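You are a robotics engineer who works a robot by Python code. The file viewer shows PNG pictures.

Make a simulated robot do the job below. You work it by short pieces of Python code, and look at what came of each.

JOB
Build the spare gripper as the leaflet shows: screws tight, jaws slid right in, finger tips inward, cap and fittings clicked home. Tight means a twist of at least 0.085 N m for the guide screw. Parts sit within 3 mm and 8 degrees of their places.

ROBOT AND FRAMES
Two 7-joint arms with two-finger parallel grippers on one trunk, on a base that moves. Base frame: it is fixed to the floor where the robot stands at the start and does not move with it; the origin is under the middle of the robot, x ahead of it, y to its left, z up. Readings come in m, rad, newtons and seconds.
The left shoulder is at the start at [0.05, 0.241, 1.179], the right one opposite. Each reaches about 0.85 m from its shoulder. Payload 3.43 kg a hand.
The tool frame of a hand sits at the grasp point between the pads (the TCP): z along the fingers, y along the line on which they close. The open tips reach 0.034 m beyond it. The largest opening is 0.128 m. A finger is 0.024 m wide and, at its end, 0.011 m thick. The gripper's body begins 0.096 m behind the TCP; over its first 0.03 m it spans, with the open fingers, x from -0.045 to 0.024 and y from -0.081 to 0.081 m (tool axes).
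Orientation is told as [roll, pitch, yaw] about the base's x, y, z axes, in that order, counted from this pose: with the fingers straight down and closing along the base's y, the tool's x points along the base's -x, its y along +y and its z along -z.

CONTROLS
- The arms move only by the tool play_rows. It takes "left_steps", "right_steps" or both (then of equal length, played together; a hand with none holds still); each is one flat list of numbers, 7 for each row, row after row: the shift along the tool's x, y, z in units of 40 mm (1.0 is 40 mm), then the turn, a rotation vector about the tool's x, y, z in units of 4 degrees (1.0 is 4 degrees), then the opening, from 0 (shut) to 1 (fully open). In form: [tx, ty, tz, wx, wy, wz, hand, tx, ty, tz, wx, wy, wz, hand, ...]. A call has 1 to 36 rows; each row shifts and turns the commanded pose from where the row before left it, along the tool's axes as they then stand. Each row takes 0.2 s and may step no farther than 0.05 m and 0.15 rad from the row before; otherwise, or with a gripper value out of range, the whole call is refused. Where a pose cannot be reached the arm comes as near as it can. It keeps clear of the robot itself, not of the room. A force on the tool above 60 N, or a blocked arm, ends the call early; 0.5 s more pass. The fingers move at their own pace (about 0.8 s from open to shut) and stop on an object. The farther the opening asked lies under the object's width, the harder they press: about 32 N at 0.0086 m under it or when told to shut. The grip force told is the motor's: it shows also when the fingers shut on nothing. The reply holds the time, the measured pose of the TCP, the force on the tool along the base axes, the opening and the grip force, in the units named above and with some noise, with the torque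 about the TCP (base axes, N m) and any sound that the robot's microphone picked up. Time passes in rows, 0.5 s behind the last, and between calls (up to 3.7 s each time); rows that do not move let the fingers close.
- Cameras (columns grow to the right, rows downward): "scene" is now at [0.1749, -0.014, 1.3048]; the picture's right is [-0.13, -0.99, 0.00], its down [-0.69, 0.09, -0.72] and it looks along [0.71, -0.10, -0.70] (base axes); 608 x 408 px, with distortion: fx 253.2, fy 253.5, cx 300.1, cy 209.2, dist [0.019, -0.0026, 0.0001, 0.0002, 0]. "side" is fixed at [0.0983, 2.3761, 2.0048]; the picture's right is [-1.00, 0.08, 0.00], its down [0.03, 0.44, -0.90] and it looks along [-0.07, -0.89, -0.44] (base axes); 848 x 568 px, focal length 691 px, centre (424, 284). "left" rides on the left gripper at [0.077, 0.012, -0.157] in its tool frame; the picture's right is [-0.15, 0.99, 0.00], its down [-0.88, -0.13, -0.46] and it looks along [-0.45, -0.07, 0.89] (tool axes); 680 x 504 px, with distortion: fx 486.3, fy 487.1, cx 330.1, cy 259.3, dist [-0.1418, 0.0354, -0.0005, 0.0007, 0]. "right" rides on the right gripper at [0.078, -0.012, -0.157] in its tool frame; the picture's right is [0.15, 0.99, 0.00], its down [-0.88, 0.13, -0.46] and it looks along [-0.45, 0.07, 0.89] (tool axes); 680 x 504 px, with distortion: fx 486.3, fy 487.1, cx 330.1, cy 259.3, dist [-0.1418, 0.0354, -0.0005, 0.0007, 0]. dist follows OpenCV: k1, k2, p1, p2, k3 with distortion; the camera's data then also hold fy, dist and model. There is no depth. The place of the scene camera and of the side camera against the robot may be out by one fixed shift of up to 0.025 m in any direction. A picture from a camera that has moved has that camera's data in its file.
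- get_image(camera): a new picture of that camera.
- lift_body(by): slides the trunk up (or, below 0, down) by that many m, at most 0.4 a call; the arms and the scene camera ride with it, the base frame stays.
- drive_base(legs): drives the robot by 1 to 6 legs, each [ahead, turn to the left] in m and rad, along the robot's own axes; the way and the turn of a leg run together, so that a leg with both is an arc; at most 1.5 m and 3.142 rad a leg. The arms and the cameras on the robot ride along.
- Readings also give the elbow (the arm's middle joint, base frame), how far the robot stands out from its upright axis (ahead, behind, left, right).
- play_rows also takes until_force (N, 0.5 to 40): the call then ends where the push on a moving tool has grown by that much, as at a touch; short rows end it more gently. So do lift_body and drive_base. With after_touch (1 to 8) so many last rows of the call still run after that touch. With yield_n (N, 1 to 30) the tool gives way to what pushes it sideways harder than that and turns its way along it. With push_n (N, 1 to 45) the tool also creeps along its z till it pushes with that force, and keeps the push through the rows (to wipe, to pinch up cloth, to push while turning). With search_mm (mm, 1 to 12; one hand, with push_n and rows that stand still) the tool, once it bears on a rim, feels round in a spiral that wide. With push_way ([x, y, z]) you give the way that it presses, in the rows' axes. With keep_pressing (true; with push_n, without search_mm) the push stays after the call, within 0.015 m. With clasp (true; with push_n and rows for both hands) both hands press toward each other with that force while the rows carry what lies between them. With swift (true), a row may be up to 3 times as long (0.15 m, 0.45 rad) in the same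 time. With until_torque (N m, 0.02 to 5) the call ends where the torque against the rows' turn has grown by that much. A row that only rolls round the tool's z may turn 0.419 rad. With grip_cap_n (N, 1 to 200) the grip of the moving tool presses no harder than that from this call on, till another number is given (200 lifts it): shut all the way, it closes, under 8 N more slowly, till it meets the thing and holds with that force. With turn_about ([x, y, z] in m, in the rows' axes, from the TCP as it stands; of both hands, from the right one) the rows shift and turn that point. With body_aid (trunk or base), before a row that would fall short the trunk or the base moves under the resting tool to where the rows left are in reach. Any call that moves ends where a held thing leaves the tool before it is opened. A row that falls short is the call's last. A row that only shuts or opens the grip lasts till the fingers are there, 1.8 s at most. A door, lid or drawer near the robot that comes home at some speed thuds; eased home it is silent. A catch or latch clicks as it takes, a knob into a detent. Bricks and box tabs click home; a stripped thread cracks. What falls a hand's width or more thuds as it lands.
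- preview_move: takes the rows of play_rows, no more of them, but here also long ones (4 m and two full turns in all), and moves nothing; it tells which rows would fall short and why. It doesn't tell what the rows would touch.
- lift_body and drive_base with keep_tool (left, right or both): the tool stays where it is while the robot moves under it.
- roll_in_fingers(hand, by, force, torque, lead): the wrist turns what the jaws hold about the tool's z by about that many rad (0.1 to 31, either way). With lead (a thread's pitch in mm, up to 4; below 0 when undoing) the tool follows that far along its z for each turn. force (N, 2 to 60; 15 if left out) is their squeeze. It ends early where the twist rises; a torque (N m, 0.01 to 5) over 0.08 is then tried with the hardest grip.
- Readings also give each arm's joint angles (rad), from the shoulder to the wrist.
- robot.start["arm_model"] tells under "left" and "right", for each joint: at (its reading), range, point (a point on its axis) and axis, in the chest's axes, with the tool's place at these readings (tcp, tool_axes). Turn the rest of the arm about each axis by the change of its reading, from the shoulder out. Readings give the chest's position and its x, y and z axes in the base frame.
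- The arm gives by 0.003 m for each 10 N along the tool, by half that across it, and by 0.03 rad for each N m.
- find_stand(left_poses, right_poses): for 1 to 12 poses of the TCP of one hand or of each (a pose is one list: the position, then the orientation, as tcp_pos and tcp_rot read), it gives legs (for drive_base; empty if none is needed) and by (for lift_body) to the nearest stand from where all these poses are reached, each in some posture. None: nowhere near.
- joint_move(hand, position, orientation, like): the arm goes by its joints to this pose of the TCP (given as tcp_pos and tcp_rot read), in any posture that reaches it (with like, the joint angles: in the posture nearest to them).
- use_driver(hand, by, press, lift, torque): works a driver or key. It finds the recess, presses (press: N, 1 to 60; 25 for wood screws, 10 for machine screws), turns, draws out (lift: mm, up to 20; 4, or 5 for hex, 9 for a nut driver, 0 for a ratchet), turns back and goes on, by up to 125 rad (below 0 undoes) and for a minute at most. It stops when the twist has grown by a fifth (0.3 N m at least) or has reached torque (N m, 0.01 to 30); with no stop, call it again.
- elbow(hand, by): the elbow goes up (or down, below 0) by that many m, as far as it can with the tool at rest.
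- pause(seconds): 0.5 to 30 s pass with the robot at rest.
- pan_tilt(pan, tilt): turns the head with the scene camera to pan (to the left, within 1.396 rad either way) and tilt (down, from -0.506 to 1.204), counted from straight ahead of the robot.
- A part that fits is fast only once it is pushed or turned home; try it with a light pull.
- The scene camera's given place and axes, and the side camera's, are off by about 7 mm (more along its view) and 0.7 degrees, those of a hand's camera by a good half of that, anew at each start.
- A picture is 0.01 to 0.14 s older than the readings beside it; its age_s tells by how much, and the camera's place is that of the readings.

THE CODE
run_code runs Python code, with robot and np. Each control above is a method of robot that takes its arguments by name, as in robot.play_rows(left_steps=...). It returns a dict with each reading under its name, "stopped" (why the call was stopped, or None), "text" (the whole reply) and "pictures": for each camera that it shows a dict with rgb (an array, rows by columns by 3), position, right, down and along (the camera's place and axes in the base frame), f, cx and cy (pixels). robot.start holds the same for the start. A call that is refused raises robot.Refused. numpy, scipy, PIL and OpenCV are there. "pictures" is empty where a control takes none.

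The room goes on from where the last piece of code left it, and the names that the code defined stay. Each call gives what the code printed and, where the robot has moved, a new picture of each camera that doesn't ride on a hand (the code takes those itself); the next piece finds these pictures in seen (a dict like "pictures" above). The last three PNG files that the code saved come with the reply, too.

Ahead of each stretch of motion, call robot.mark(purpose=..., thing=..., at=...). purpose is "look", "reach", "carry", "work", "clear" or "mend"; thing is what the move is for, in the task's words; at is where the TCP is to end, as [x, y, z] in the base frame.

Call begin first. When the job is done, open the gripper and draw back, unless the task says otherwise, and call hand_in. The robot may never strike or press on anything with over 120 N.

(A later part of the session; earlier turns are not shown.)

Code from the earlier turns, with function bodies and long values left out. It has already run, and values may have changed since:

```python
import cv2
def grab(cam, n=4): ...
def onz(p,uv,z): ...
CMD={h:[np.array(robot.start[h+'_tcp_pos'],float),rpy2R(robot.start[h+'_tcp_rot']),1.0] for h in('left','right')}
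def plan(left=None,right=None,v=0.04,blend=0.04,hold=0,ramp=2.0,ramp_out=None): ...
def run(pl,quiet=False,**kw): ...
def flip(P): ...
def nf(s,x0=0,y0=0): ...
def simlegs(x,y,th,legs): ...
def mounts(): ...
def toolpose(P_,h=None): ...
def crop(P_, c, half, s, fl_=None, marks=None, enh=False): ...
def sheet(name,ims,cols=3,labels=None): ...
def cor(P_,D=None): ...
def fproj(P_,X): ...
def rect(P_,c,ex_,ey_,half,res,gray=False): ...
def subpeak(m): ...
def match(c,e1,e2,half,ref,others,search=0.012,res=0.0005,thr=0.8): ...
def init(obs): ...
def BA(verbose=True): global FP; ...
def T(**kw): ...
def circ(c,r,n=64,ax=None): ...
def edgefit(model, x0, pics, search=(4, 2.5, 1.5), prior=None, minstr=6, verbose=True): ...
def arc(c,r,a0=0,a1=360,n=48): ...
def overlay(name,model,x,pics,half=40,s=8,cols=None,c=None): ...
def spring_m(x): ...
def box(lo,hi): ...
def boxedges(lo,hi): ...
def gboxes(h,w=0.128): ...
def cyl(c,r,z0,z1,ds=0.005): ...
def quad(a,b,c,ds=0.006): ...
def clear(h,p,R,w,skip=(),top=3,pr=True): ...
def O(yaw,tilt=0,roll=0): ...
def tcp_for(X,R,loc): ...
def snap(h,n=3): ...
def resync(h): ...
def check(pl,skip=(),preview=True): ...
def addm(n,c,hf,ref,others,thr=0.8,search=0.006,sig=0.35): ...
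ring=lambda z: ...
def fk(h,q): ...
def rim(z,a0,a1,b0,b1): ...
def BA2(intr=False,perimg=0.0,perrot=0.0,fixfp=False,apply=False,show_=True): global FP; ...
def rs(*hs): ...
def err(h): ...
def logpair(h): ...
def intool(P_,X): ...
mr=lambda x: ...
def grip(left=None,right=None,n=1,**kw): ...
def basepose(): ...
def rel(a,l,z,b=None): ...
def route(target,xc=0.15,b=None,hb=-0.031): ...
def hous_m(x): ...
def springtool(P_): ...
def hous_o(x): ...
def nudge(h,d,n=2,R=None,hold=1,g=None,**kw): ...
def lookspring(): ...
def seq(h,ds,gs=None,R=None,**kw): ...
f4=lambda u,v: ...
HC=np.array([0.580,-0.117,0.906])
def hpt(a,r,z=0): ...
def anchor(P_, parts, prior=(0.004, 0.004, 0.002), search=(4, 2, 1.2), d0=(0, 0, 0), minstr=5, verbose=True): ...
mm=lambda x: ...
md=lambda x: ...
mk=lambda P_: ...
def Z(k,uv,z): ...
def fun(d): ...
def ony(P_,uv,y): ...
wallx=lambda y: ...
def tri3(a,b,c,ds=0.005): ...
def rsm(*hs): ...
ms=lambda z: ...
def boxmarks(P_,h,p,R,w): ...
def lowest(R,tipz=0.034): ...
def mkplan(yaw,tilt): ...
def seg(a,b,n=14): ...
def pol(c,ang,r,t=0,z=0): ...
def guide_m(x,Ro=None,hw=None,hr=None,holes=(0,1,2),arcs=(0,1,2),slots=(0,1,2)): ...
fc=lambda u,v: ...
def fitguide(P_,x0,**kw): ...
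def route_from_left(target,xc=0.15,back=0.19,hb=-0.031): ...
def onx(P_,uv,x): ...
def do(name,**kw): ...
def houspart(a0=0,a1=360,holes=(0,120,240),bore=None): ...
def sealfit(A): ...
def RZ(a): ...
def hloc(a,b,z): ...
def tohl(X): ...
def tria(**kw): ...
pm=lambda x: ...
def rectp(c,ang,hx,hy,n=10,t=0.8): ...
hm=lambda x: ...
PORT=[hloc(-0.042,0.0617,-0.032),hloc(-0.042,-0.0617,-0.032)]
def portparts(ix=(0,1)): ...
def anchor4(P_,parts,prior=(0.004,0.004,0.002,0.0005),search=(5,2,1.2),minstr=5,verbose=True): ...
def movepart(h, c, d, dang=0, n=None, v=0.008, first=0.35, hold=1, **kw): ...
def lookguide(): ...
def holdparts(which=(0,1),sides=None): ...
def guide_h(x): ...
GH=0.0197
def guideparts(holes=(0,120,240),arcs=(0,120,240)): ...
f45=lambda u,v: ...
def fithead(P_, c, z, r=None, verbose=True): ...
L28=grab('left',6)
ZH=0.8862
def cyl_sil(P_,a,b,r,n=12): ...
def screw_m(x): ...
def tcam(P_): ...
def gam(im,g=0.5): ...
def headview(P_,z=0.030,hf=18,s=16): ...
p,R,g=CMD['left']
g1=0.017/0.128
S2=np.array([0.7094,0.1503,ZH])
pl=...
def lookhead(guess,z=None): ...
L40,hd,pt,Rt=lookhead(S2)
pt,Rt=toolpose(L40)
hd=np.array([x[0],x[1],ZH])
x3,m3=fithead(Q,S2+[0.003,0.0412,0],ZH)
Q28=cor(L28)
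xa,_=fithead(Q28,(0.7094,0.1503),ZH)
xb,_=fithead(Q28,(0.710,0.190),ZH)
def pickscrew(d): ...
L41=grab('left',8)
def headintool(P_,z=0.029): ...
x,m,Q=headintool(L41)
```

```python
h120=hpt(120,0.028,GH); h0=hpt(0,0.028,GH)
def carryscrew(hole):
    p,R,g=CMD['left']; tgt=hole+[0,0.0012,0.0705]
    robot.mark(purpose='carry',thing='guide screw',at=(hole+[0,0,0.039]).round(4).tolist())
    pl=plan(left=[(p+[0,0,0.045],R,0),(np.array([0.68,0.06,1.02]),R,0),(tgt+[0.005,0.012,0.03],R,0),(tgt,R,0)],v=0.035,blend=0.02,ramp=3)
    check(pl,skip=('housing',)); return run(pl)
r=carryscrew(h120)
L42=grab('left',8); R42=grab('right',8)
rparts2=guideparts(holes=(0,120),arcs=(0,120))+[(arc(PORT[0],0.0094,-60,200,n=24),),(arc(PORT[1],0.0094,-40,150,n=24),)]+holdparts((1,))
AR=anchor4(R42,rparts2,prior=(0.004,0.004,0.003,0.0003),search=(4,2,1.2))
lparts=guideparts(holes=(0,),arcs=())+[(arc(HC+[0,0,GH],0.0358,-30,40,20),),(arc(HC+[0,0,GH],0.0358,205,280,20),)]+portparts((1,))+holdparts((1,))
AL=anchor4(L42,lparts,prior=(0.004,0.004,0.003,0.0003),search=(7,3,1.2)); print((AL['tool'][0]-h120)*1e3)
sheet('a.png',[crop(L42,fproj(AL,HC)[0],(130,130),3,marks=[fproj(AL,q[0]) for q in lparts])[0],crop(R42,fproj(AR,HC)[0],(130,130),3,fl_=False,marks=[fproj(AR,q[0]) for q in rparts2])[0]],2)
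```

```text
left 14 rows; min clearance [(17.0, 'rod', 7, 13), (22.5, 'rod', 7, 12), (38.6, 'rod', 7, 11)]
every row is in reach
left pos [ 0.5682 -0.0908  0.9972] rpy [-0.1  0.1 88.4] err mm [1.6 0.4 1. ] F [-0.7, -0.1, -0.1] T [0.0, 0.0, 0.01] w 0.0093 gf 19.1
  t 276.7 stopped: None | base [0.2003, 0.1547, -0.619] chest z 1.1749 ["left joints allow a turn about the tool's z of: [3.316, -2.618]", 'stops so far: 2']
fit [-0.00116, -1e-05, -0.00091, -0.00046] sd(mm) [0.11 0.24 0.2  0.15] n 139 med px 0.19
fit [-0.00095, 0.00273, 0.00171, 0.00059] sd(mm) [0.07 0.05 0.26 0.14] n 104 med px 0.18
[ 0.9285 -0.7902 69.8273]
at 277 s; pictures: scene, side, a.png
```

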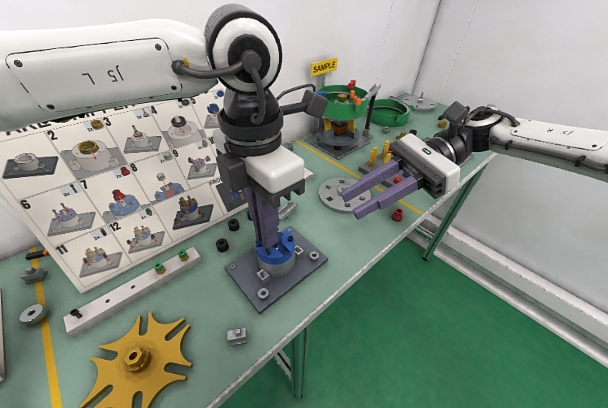

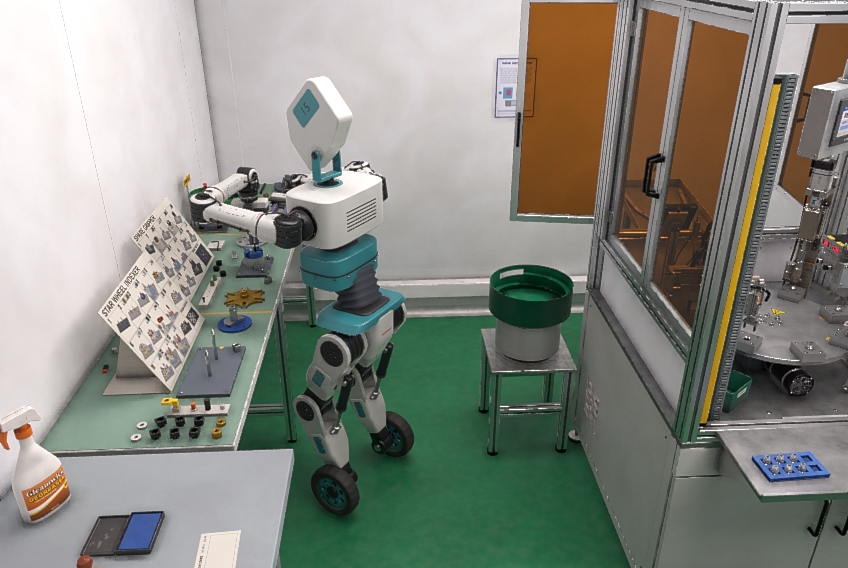

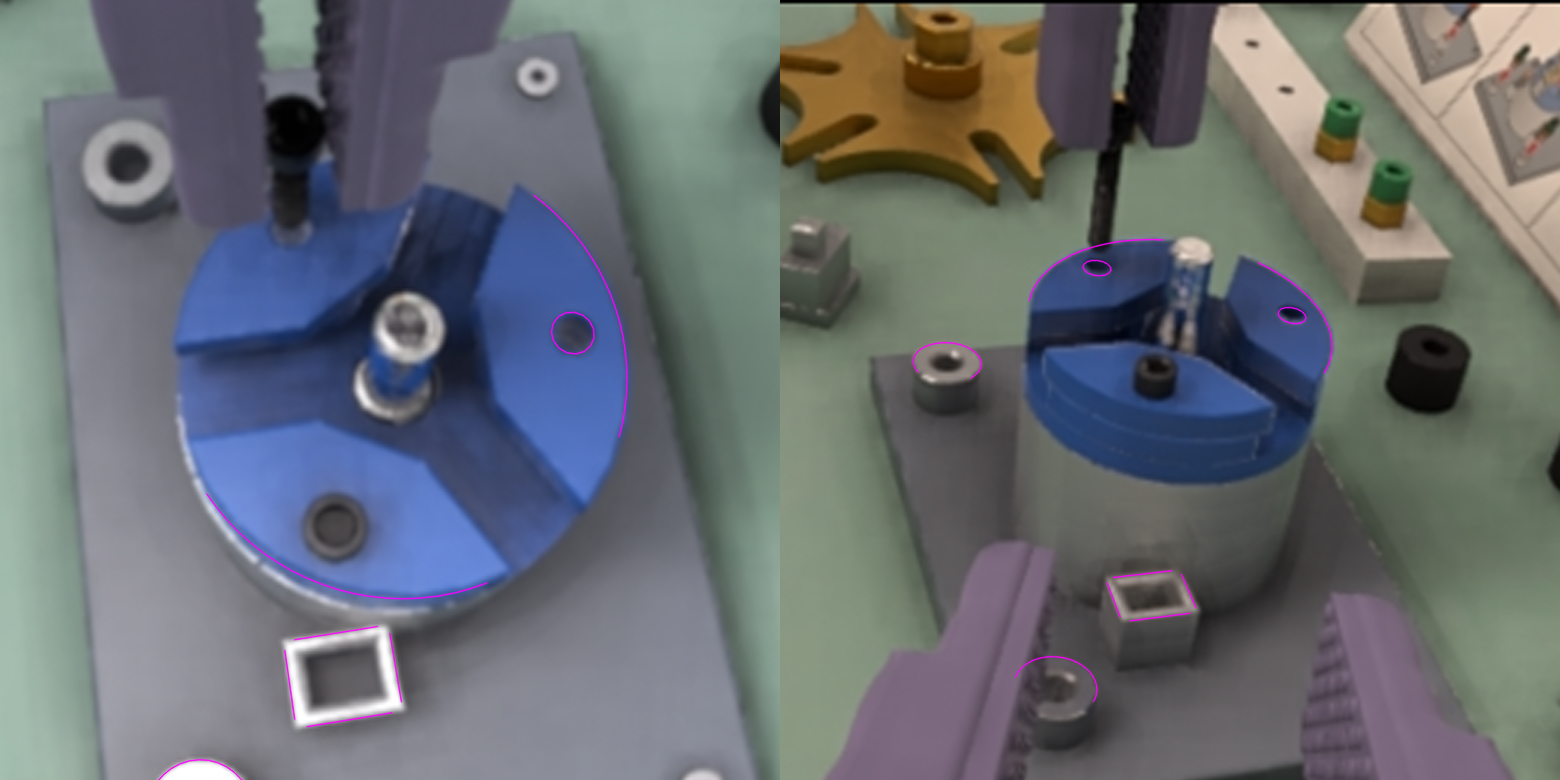

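```python
def fitscrew(hole):
    t=AL['tool'][0]+[0,0.0003,-0.0625]
    xs=edgefit(screw_m,[t[0],t[1],t[2],0,0,0.0027],[AL,AR],search=(3,2,1.2),prior=[1,1,1,0.002,0.002,0.0003])
    print('tip - hole',(xs[:3]-hole)*1e3,'tool-hole',(AL['tool'][0]-hole)*1e3)
    overlay('a.png',lambda x:screw_m(x)+[(arc(hole,0.0033),)],xs,[AL,AR],half=40,s=10); return xs
xs=fitscrew(h120)
```

```text
fit [0.56717, -0.09229, 0.93143, 0.00343, 0.0345, 0.00287] sd(mm) [0.11 0.14 0.2  1.76 8.73 0.08] n 65 med px 0.2
tip - hole [0.6157 0.1511 5.7314] tool-hole [ 0.9285 -0.7902 69.8273]
at 277 s; pictures: a.png
```

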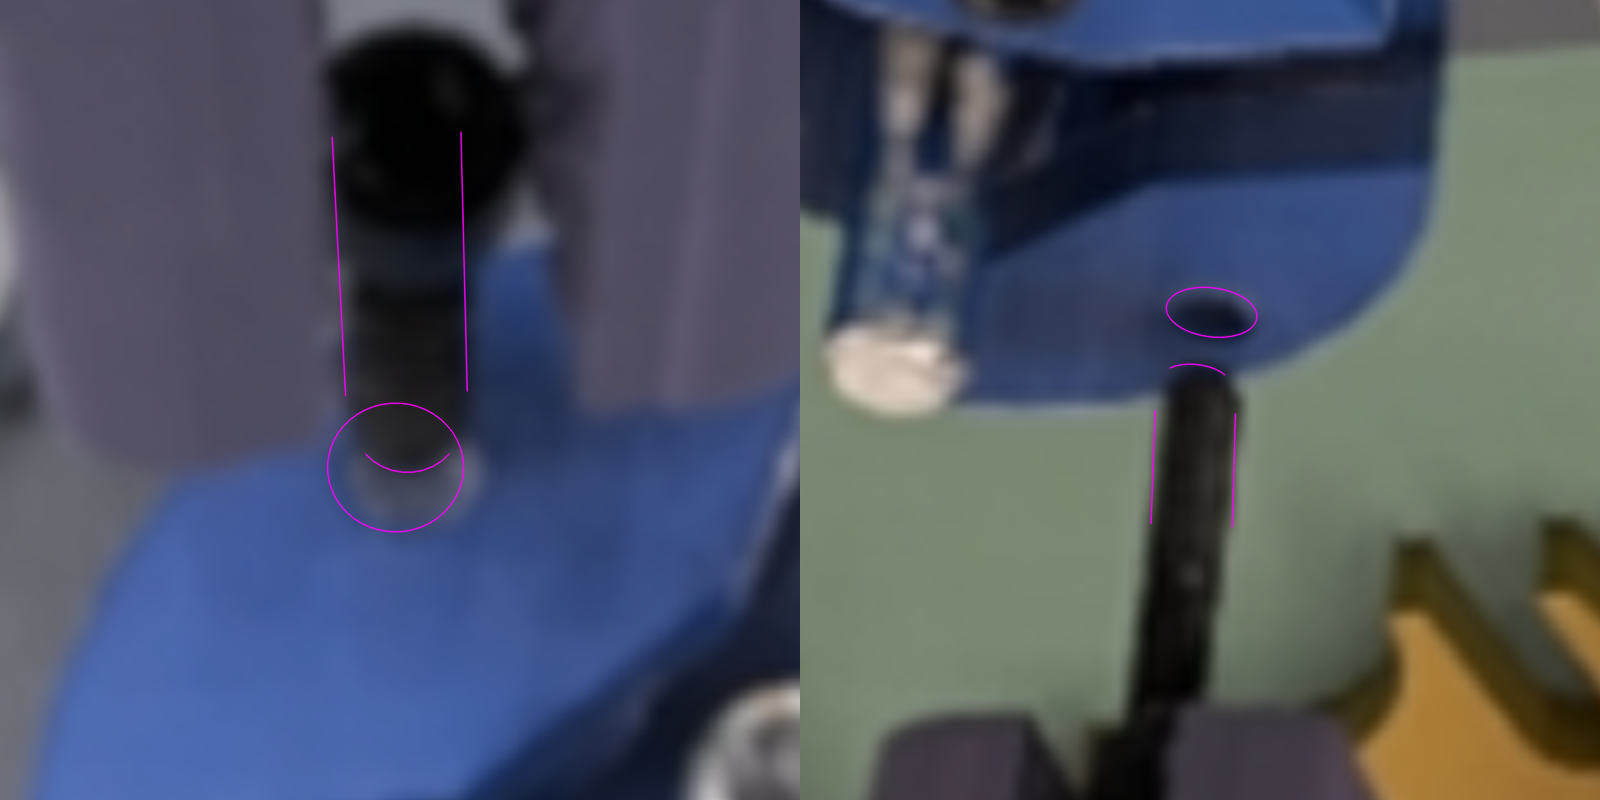

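```python
def lowerscrew(dx,dy,hole):
    robot.mark(purpose='carry',thing='guide screw',at=(hole+[0,0,0.039]).round(4).tolist())
    zs=[0.002,0.005,0.009,0.013,0.017,0.021,0.025,0.028,0.030,0.0312,0.0322,0.033,0.0338,0.0346,0.0354]
    p0=CMD['left'][0].copy()
    r=seq('left',[(dx,dy,-z) for z in zs],until_force=3)
    P_=grab('left',6); A_=anchor4(P_,lparts,prior=(0.004,0.004,0.003,0.0003),search=(7,3,1.2)); print((A_['tool'][0]-hole)*1e3)
    Rr=grab('right',4)
    sheet('a.png',[crop(P_,fproj(A_,hole+[0,0,0.01])[0],(130,100),3,marks=[fproj(A_,q[0]) for q in lparts])[0],crop(Rr,fproj(AR,hole+[0,0,0.01])[0],(65,50),6,fl_=False)[0]],2)
    return P_,A_
L43,A43=lowerscrew(-0.0004,0.0003,h120)
```

```text
left pos [ 0.5665 -0.09    0.9916] rpy [-0.1  0.1 88.4] err mm [ 0.3  0.9 30.8] F [0.3, -1.0, -0.4] T [-0.01, 0.03, -0.01] w 0.0093 gf 18.8
  t 278.0 stopped: stopped in row 4 (left hand): the force on the tool changed by as much as was asked; the commanded pose now lies on the row's line, as far along as the tool got | base [0.2003, 0.1547, -0.619] chest z 1.1749 ["left joints allow a turn about the tool's z of: [3.316, -2.618]", 'stops so far: 2', "stopped in row 4 (left hand): the force on the tool changed by as much as was asked; the commanded pose now lies on the row's line, as far along as the tool got"]
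fit [-0.00222, 0.00169, 0.0013, 0.0005] sd(mm) [0.07 0.05 0.25 0.16] n 104 med px 0.2
[ 0.3069  0.1456 65.    ]
at 278 s; pictures: scene, side, a.png
```

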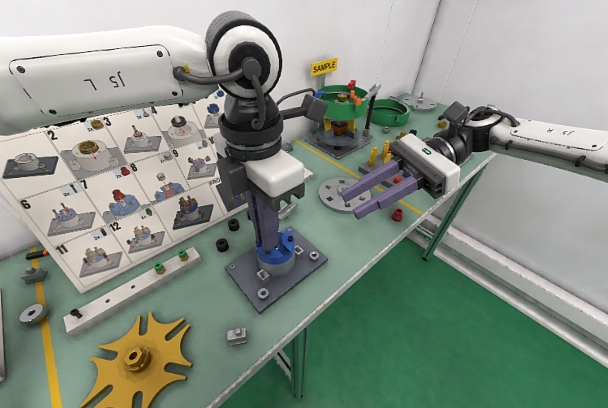

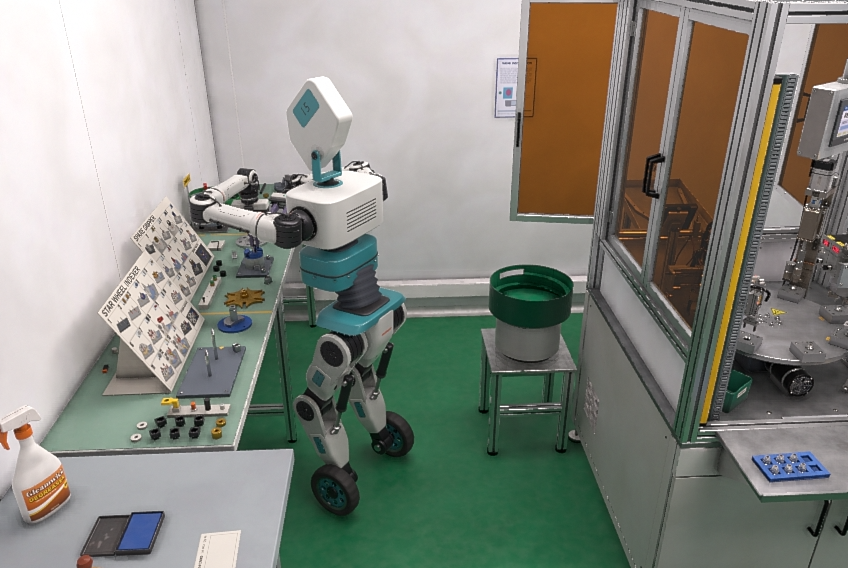

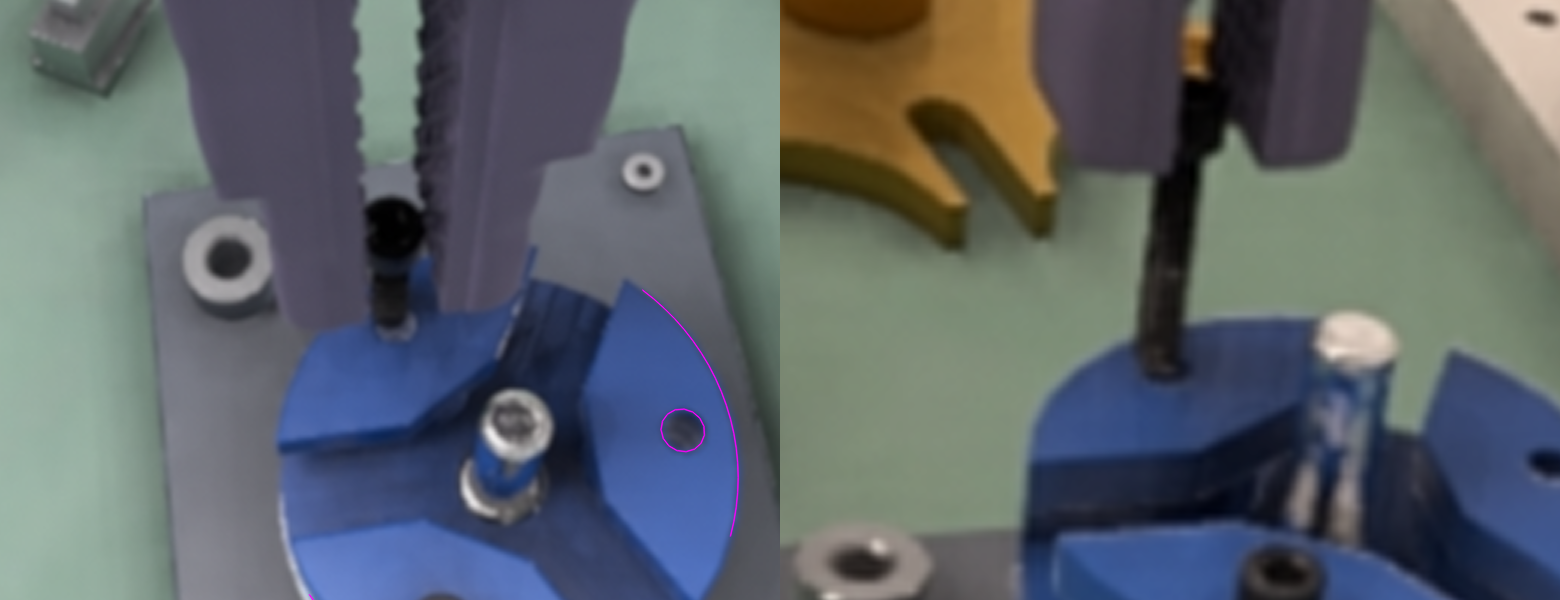

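```python
L44=grab('left',16); R44=grab('right',16)
AL=anchor4(L44,lparts,prior=(0.004,0.004,0.003,0.0003),search=(7,3,1.2))
g_=lambda P_,c:[fproj(P_,seg(c+[dx*1e-3,-0.005,0],c+[dx*1e-3,0.005,0],2)) for dx in(-3,0,3)]+[fproj(P_,seg(c+[-0.005,dy*1e-3,0],c+[0.005,dy*1e-3,0],2)) for dy in(-3,0,3)]
ims=[crop(L44,fproj(AL,h120)[0],(22,22),18,enh=True)[0],crop(R44,fproj(AR,h120)[0],(22,22),18,fl_=False,enh=True)[0]]
ims+=[crop(L44,fproj(AL,h120)[0],(22,22),18,marks=g_(AL,h120))[0],crop(R44,fproj(AR,h120)[0],(22,22),18,fl_=False,marks=g_(AR,h120))[0]]
sheet('a.png',[gam(i,0.7) for i in ims],2)
```

```text
fit [-0.00222, 0.0017, 0.00135, 0.0005] sd(mm) [0.07 0.05 0.24 0.15] n 104 med px 0.19
at 278 s; pictures: a.png
```

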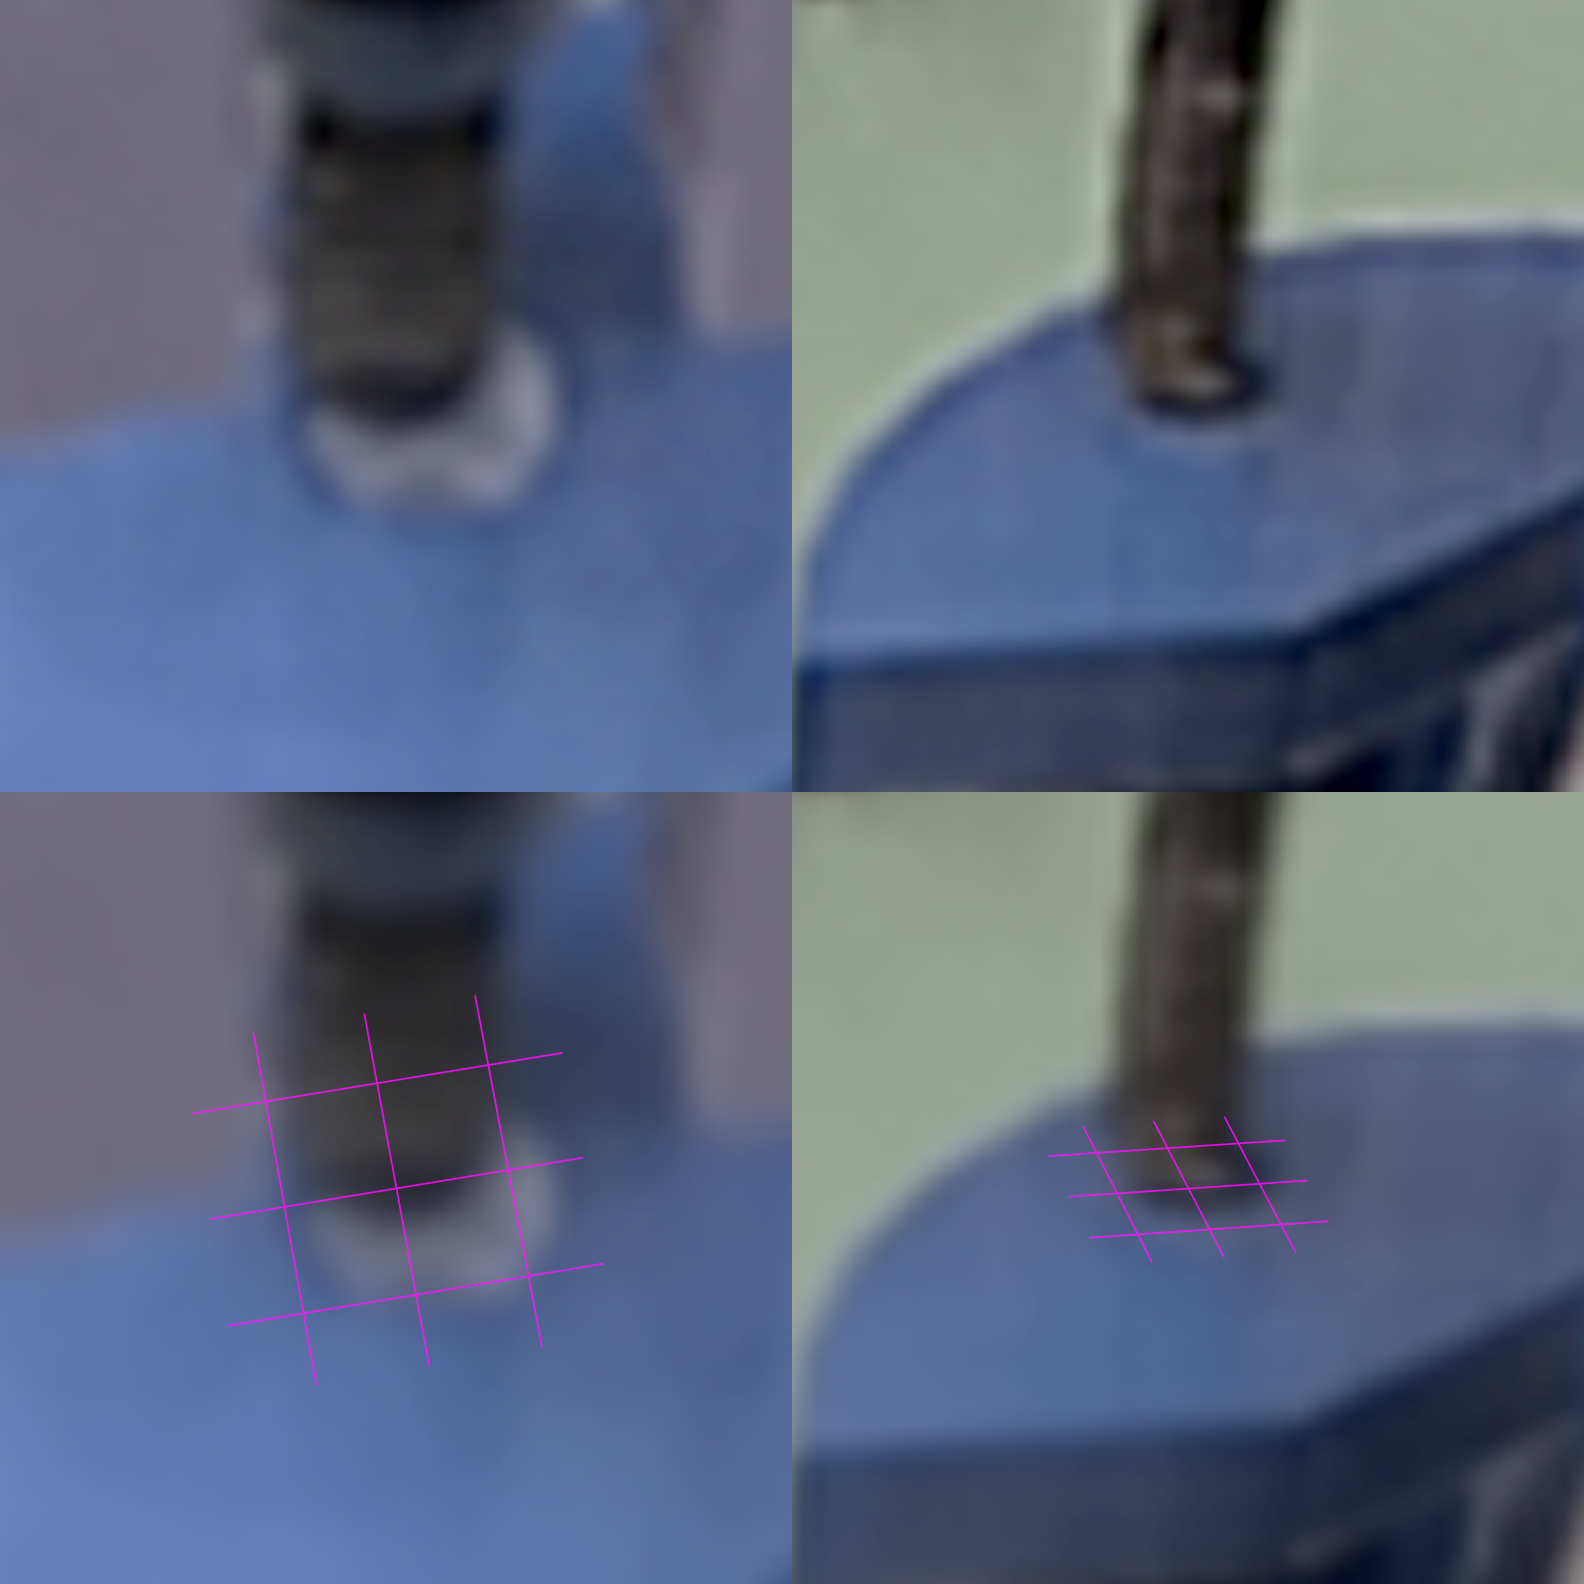

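```python
robot.mark(purpose='carry',thing='guide screw',at=(h120+[0,0,0.039]).round(4).tolist())
CMD['left'][1]=O(88.5)
zs=[-0.0005,0.001,0.003,0.007,0.011,0.015,0.019,0.022,0.024,0.0255,0.0265,0.0273,0.028,0.0287,0.0294]
r=seq('left',[(0.0007,-0.0014,-z) for z in zs],until_force=3)
def lookscrew(hole):
    P_=grab('left',6); A_=anchor4(P_,lparts,prior=(0.004,0.004,0.003,0.0003),search=(7,3,1.2)); print((A_['tool'][0]-hole)*1e3)
    Rr=grab('right',4)
    sheet('a.png',[crop(P_,fproj(A_,hole+[0,0,0.01])[0],(130,100),3,marks=[fproj(A_,q[0]) for q in lparts])[0],crop(Rr,fproj(AR,hole+[0,0,0.01])[0],(65,50),6,fl_=False)[0]],2)
    return P_,A_
L45,A45=lookscrew(h120)
```

```text
left pos [ 0.5666 -0.0914  0.9653] rpy [-0.1  0.1 88.4] err mm [-0.6  0.   3.1] F [0.4, 0.4, 0.1] T [0.03, 0.0, 0.01] w 0.0092 gf 18.3
  t 281.1 stopped: stopped in row 13 (left hand): the force on the tool changed by as much as was asked; the commanded pose now lies on the row's line, as far along as the tool got | base [0.2003, 0.1547, -0.619] chest z 1.1748 ["left joints allow a turn about the tool's z of: [3.316, -2.618]", 'stops so far: 2', "stopped in row 13 (left hand): the force on the tool changed by as much as was asked; the commanded pose now lies on the row's line, as far along as the tool got"]
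fit [-0.00123, 0.00251, 0.00059, 0.00049] sd(mm) [0.07 0.05 0.22 0.15] n 97 med px 0.2
[ 0.1957 -1.5054 39.8689]
at 281 s; pictures: scene, side, a.png
```

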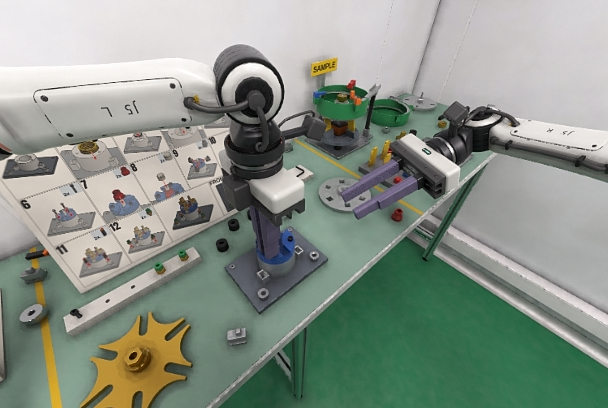

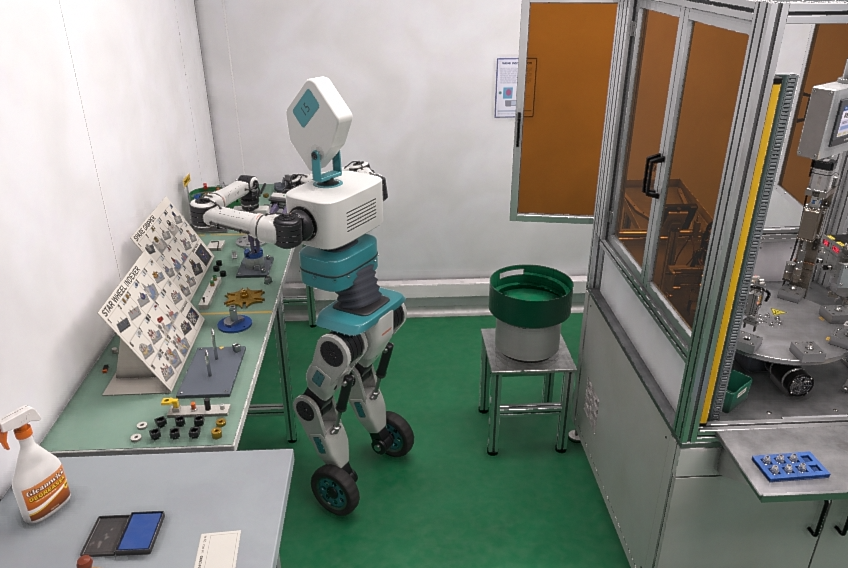

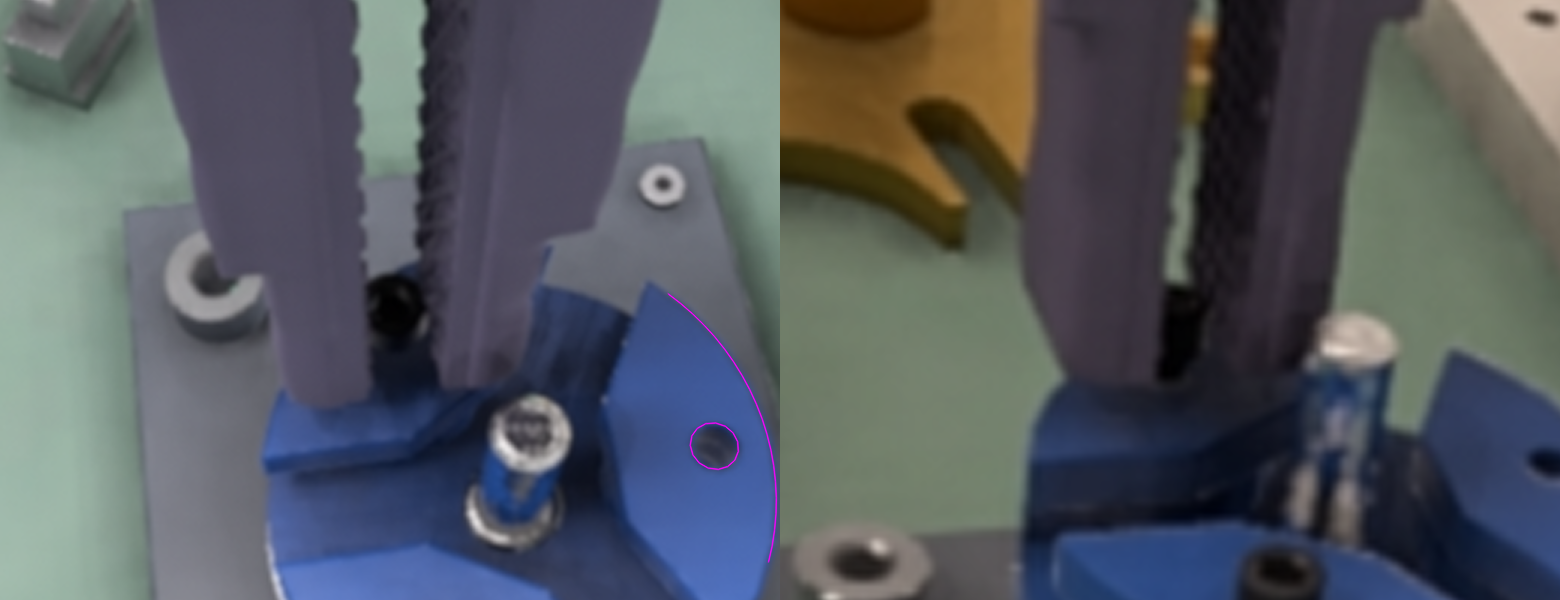

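```python
robot.mark(purpose='work',thing='guide screw',at=(h120+[0,0,0.036]).round(4).tolist())
CMD['left'][1]=O(88.5)
r=seq('left',[(0.0001,0.0007,0)])
def roll(by,force=30,torque=0.13,lead=1.0):
    r=do('roll_in_fingers',hand='left',by=by,force=force,torque=torque,lead=lead)
    print('\n'.join(l for l in r['text'].split('\n') if not l.startswith(('right_','chest','trunk','robot x','stands','head pan'))))
    rsm('left'); CMD['left'][2]=r['left_gripper_width']/0.128
    return r
r=roll(31)
def lookany(hole):
    P_=grab('left',6); others=[a for a in (0,120,240) if np.linalg.norm(hpt(a,0.028,GH)-hole)>0.01]
    parts=guideparts(holes=(),arcs=others)+portparts()+holdparts()
    A_=anchor4(P_,parts,prior=(0.004,0.004,0.003,0.0003),search=(7,3,1.2)); print((A_['tool'][0]-hole)*1e3)
    Rr=grab('right',4)
    sheet('a.png',[crop(P_,fproj(A_,hole+[0,0,0.01])[0],(130,100),3,marks=[fproj(A_,q[0]) for q in parts]+[fproj(A_,arc(hole+[0,0,0.0053],0.0045))])[0],crop(Rr,fproj(AR,hole+[0,0,0.01])[0],(65,50),6,fl_=False,marks=[fproj(AR,arc(hole+[0,0,0.0053],0.0045))])[0]],2)
    return P_,A_
L46,A46=lookany(h120)
```

```text
left pos [ 0.5666 -0.0914  0.9653] rpy [-0.1  0.2 88.4] err mm [-0.1 -0.7  0. ] F [-2.0, -1.6, -0.8] T [-0.06, 0.0, 0.06] w 0.0092 gf 18.3
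  t 281.5 stopped: None | base [0.2003, 0.1547, -0.619] chest z 1.1749 ["left joints allow a turn about the tool's z of: [3.316, -2.618]", 'stops so far: 2']
time_s: 346.9
left_tcp_pos: [0.5668, -0.0899, 0.9637]
left_tcp_rot: [-0.002, 0.009, -1.433]
left_wrist_force: [0.4, -0.1, -0.5]
left_mean force: [-0.07, -0.15, -0.3]
left_ft_torque: [-0.03, -0.01, -0.02]
left_gripper_width: 0.0155
left_finger_force: 0.1
left_joint angles: [1.55, 0.251, -1.47, 1.609, -1.581, 1.674, -2.599]
left_elbow: [0.6659, 0.1914, 1.1697]
stops so far: 2
fingers rolled: 21.817
strokes: 8
fit [-0.00171, 0.00034, 0.00029, -3e-05] sd(mm) [0.05 0.09 0.22 0.11] n 119 med px 0.28
[-0.2727  0.5471 37.028 ]
at 347 s; pictures: scene, side, a.png
```

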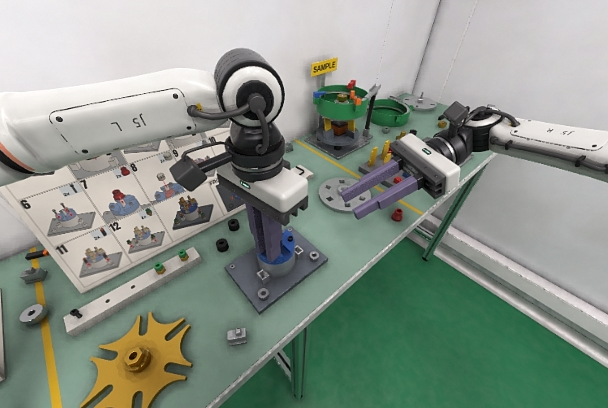

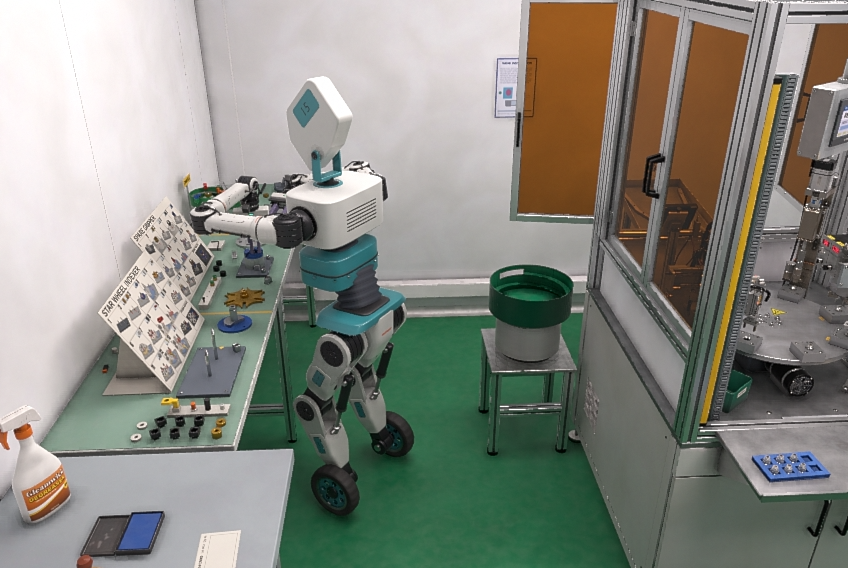

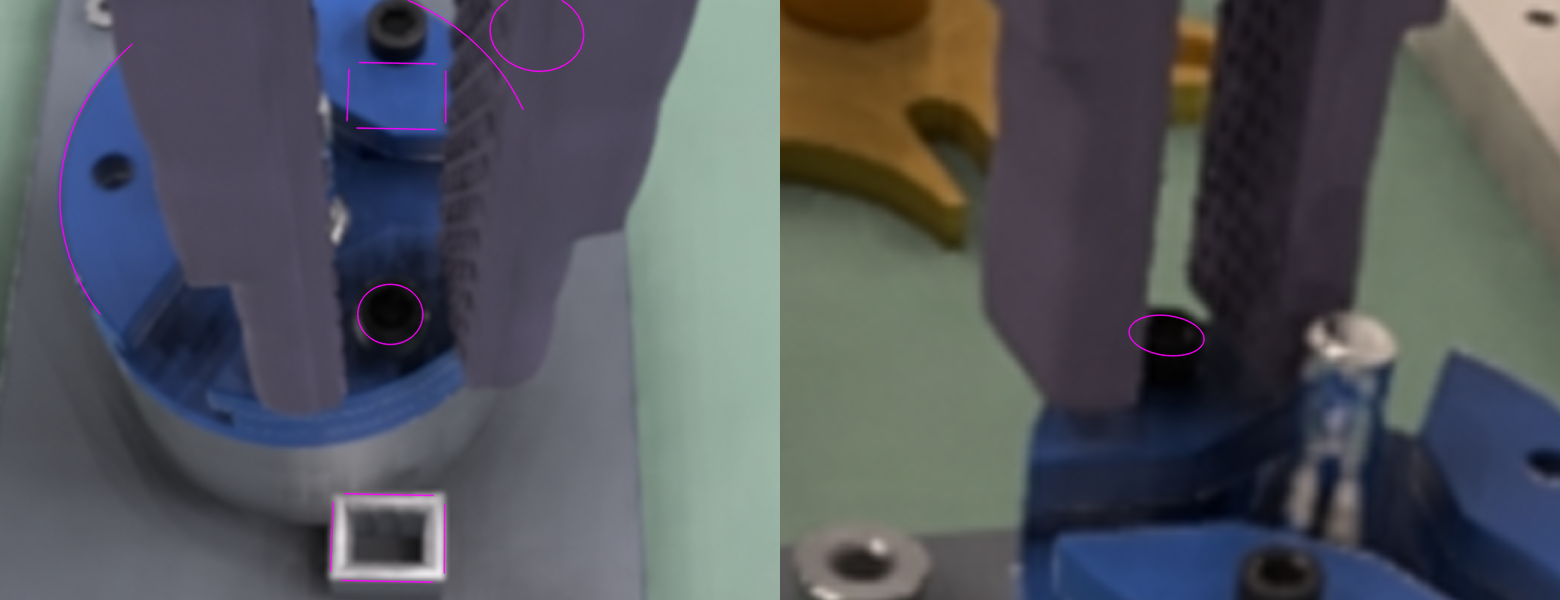

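```python
robot.mark(purpose='work',thing='guide screw',at=(h120+[0,0,0.036]).round(4).tolist())
r=roll(12.5)
L47,A47=lookany(h120)
```

```text
time_s: 376.6
left_tcp_pos: [0.5666, -0.0896, 0.9631]
left_tcp_rot: [0.002, -0.006, 1.694]
left_wrist_force: [0.4, 1.3, -0.1]
left_mean force: [0.01, -0.04, 0.01]
left_ft_torque: [0.0, -0.03, 0.02]
left_gripper_width: 0.0156
left_finger_force: 0.1
left_joint angles: [1.536, 0.251, -1.456, 1.613, -1.597, 1.682, 0.532]
left_elbow: [0.6662, 0.1898, 1.1672]
stops so far: 2
fingers rolled: 4.102
strokes: 4
stopped: the twist at the wrist rose to the torque asked for
fit [-0.00063, 0.00214, 0.00049, 0.00016] sd(mm) [0.06 0.07 0.32 0.13] n 98 med px 0.3
[-0.0964 -0.0909 37.1499]
at 377 s; pictures: scene, side, a.png
```

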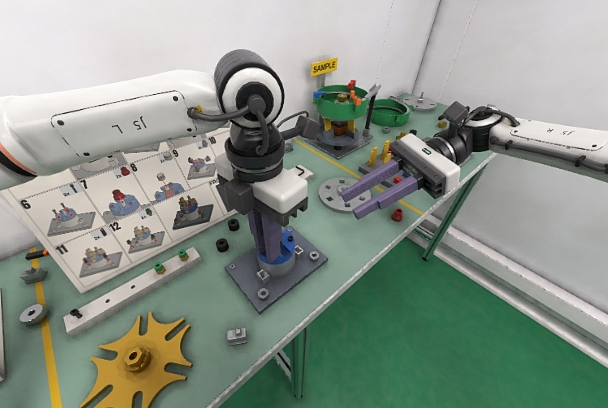

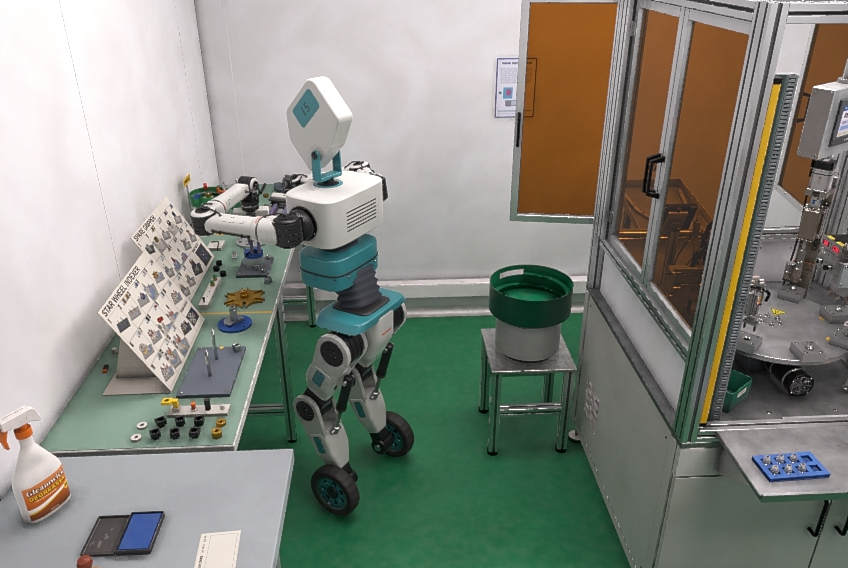

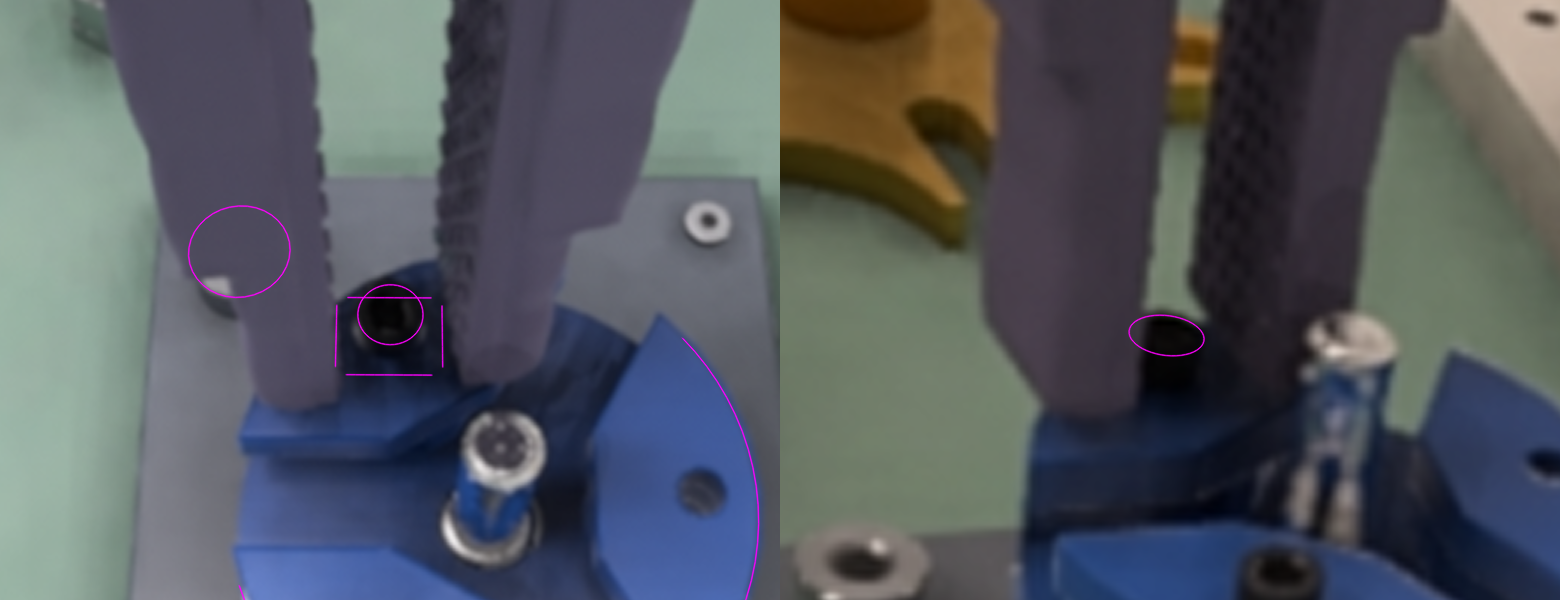

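```python
p,R,g1=CMD['left']
S3=np.array([0.7125,0.1895,ZH])
robot.mark(purpose='reach',thing='guide screw',at=[0.7125,0.1895,ZH+0.03])
pl=plan(left=[(p+[0,0,0.045],R,g1),(np.array([0.64,0.04,1.015]),O(92),0.2),(S3+[-0.005,-0.02,0.10],O(88.5),0.2),(S3+[0,0,0.059],O(88.5),0.2)],v=0.04,blend=0.02)
if check(pl,skip=('housing',)): r=run(pl)
def lookhead(z=None):
    z=ZH if z is None else z
    P_=grab('left',8); Q=cor(P_); pt,Rt=toolpose(P_)
    # start from the dark blob near the tool's axis
    c=fproj(Q,[pt[0],pt[1],z])[0]; g=cv2.GaussianBlur(P_['rgb'].mean(2),(0,0),4); x0,y0=int(c[0])-16,int(c[1])-16
    k=np.unravel_index(g[y0:y0+33,x0:x0+33].argmin(),(33,33)); guess=onz(Q,(x0+k[1],y0+k[0]),z)
    x,m=fithead(Q,guess,z); hd=np.array([x[0],x[1],z]); overlay('a.png',m,x,[Q],half=70,s=6)
    print('head',hd,'tool',pt,'head-tool mm',(hd-pt)*1e3, 'cmd',CMD['left'][0])
    return P_,hd,pt,Rt
L48,hd,pt,Rt=lookhead()
```

```text
left 12 rows; min clearance [(10.6, 'rod', 7, 0), (22.6, 'rod', 7, 1), (46.9, 'rod', 4, 2)]
every row is in reach
left pos [0.7134 0.1881 0.9441] rpy [-0.2 -0.1 88.4] err mm [ 0.9 -1.4 -1.1] F [0.3, -0.1, -0.7] T [0.01, 0.02, 0.02] w 0.0256 gf 0.1
  t 379.5 stopped: None | base [0.2003, 0.1547, -0.619] chest z 1.1752 ["left joints allow a turn about the tool's z of: [2.793, -3.142]", 'stops so far: 2']
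fit [0.7106, 0.19137, 0.00459] sd(mm) [0.04 0.09 0.06] n 43 med px 0.05
head [0.7106 0.1914 0.8862] tool [0.7121 0.1884 0.9439] head-tool mm [ -1.476    2.9482 -57.6957] cmd [0.7125 0.1895 0.9452]
at 379 s; pictures: scene, side, a.png
```

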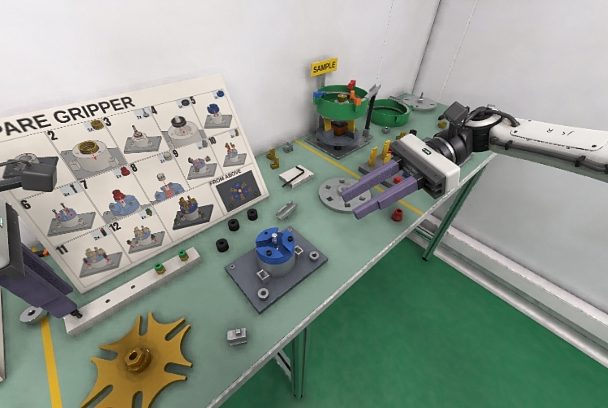

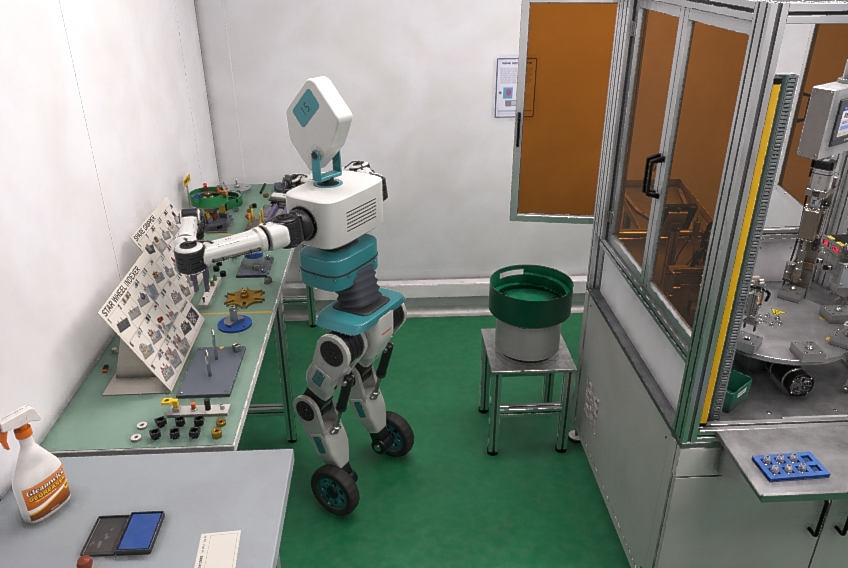

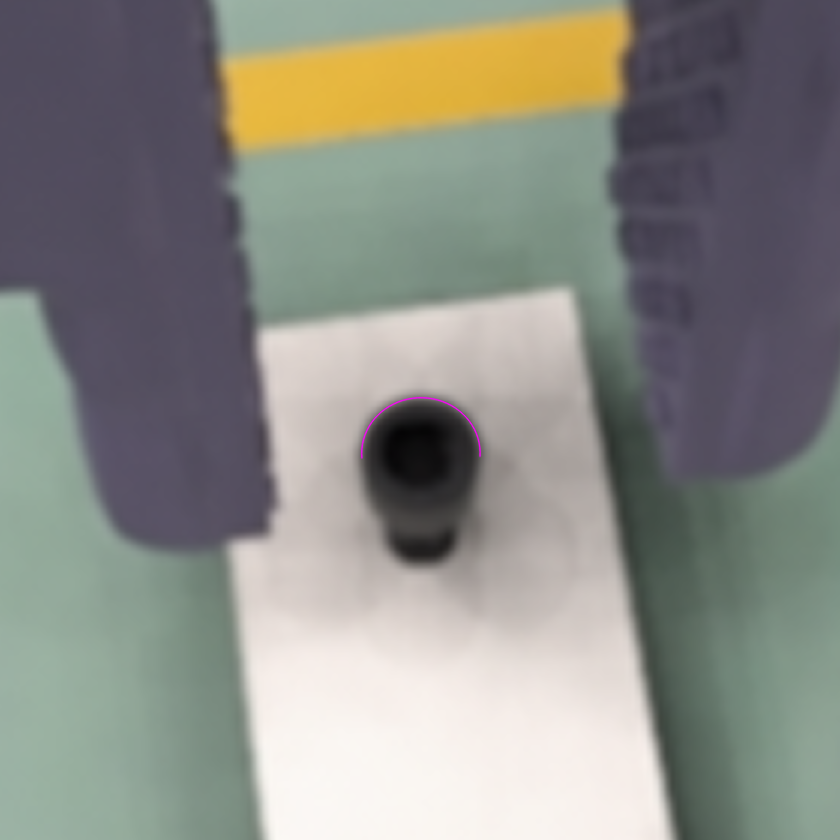

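```python
pg=pickscrew((-0.00145,0.0033,-0.0287))
L49=grab('left',8)
x,m,Q=headintool(L49); overlay('a.png',m,x,[Q],half=50,s=8)
```

```text
left pos [0.7114 0.1927 0.9163] rpy [-0.2 -0.1 88.4] err mm [ 0.3 -0.1 -0.2] F [0.5, 0.4, -0.4] T [-0.02, 0.01, 0.03] w 0.0089 gf 19.9
  t 381.3 stopped: None | base [0.2003, 0.1547, -0.619] chest z 1.1752 ["left joints allow a turn about the tool's z of: [2.793, -3.142]", 'stops so far: 2']
fit [0.00085, 0.00017] sd(mm) [0.05 0.08] n 24 med px 0.05
at 381 s; pictures: scene, side, a.png
```

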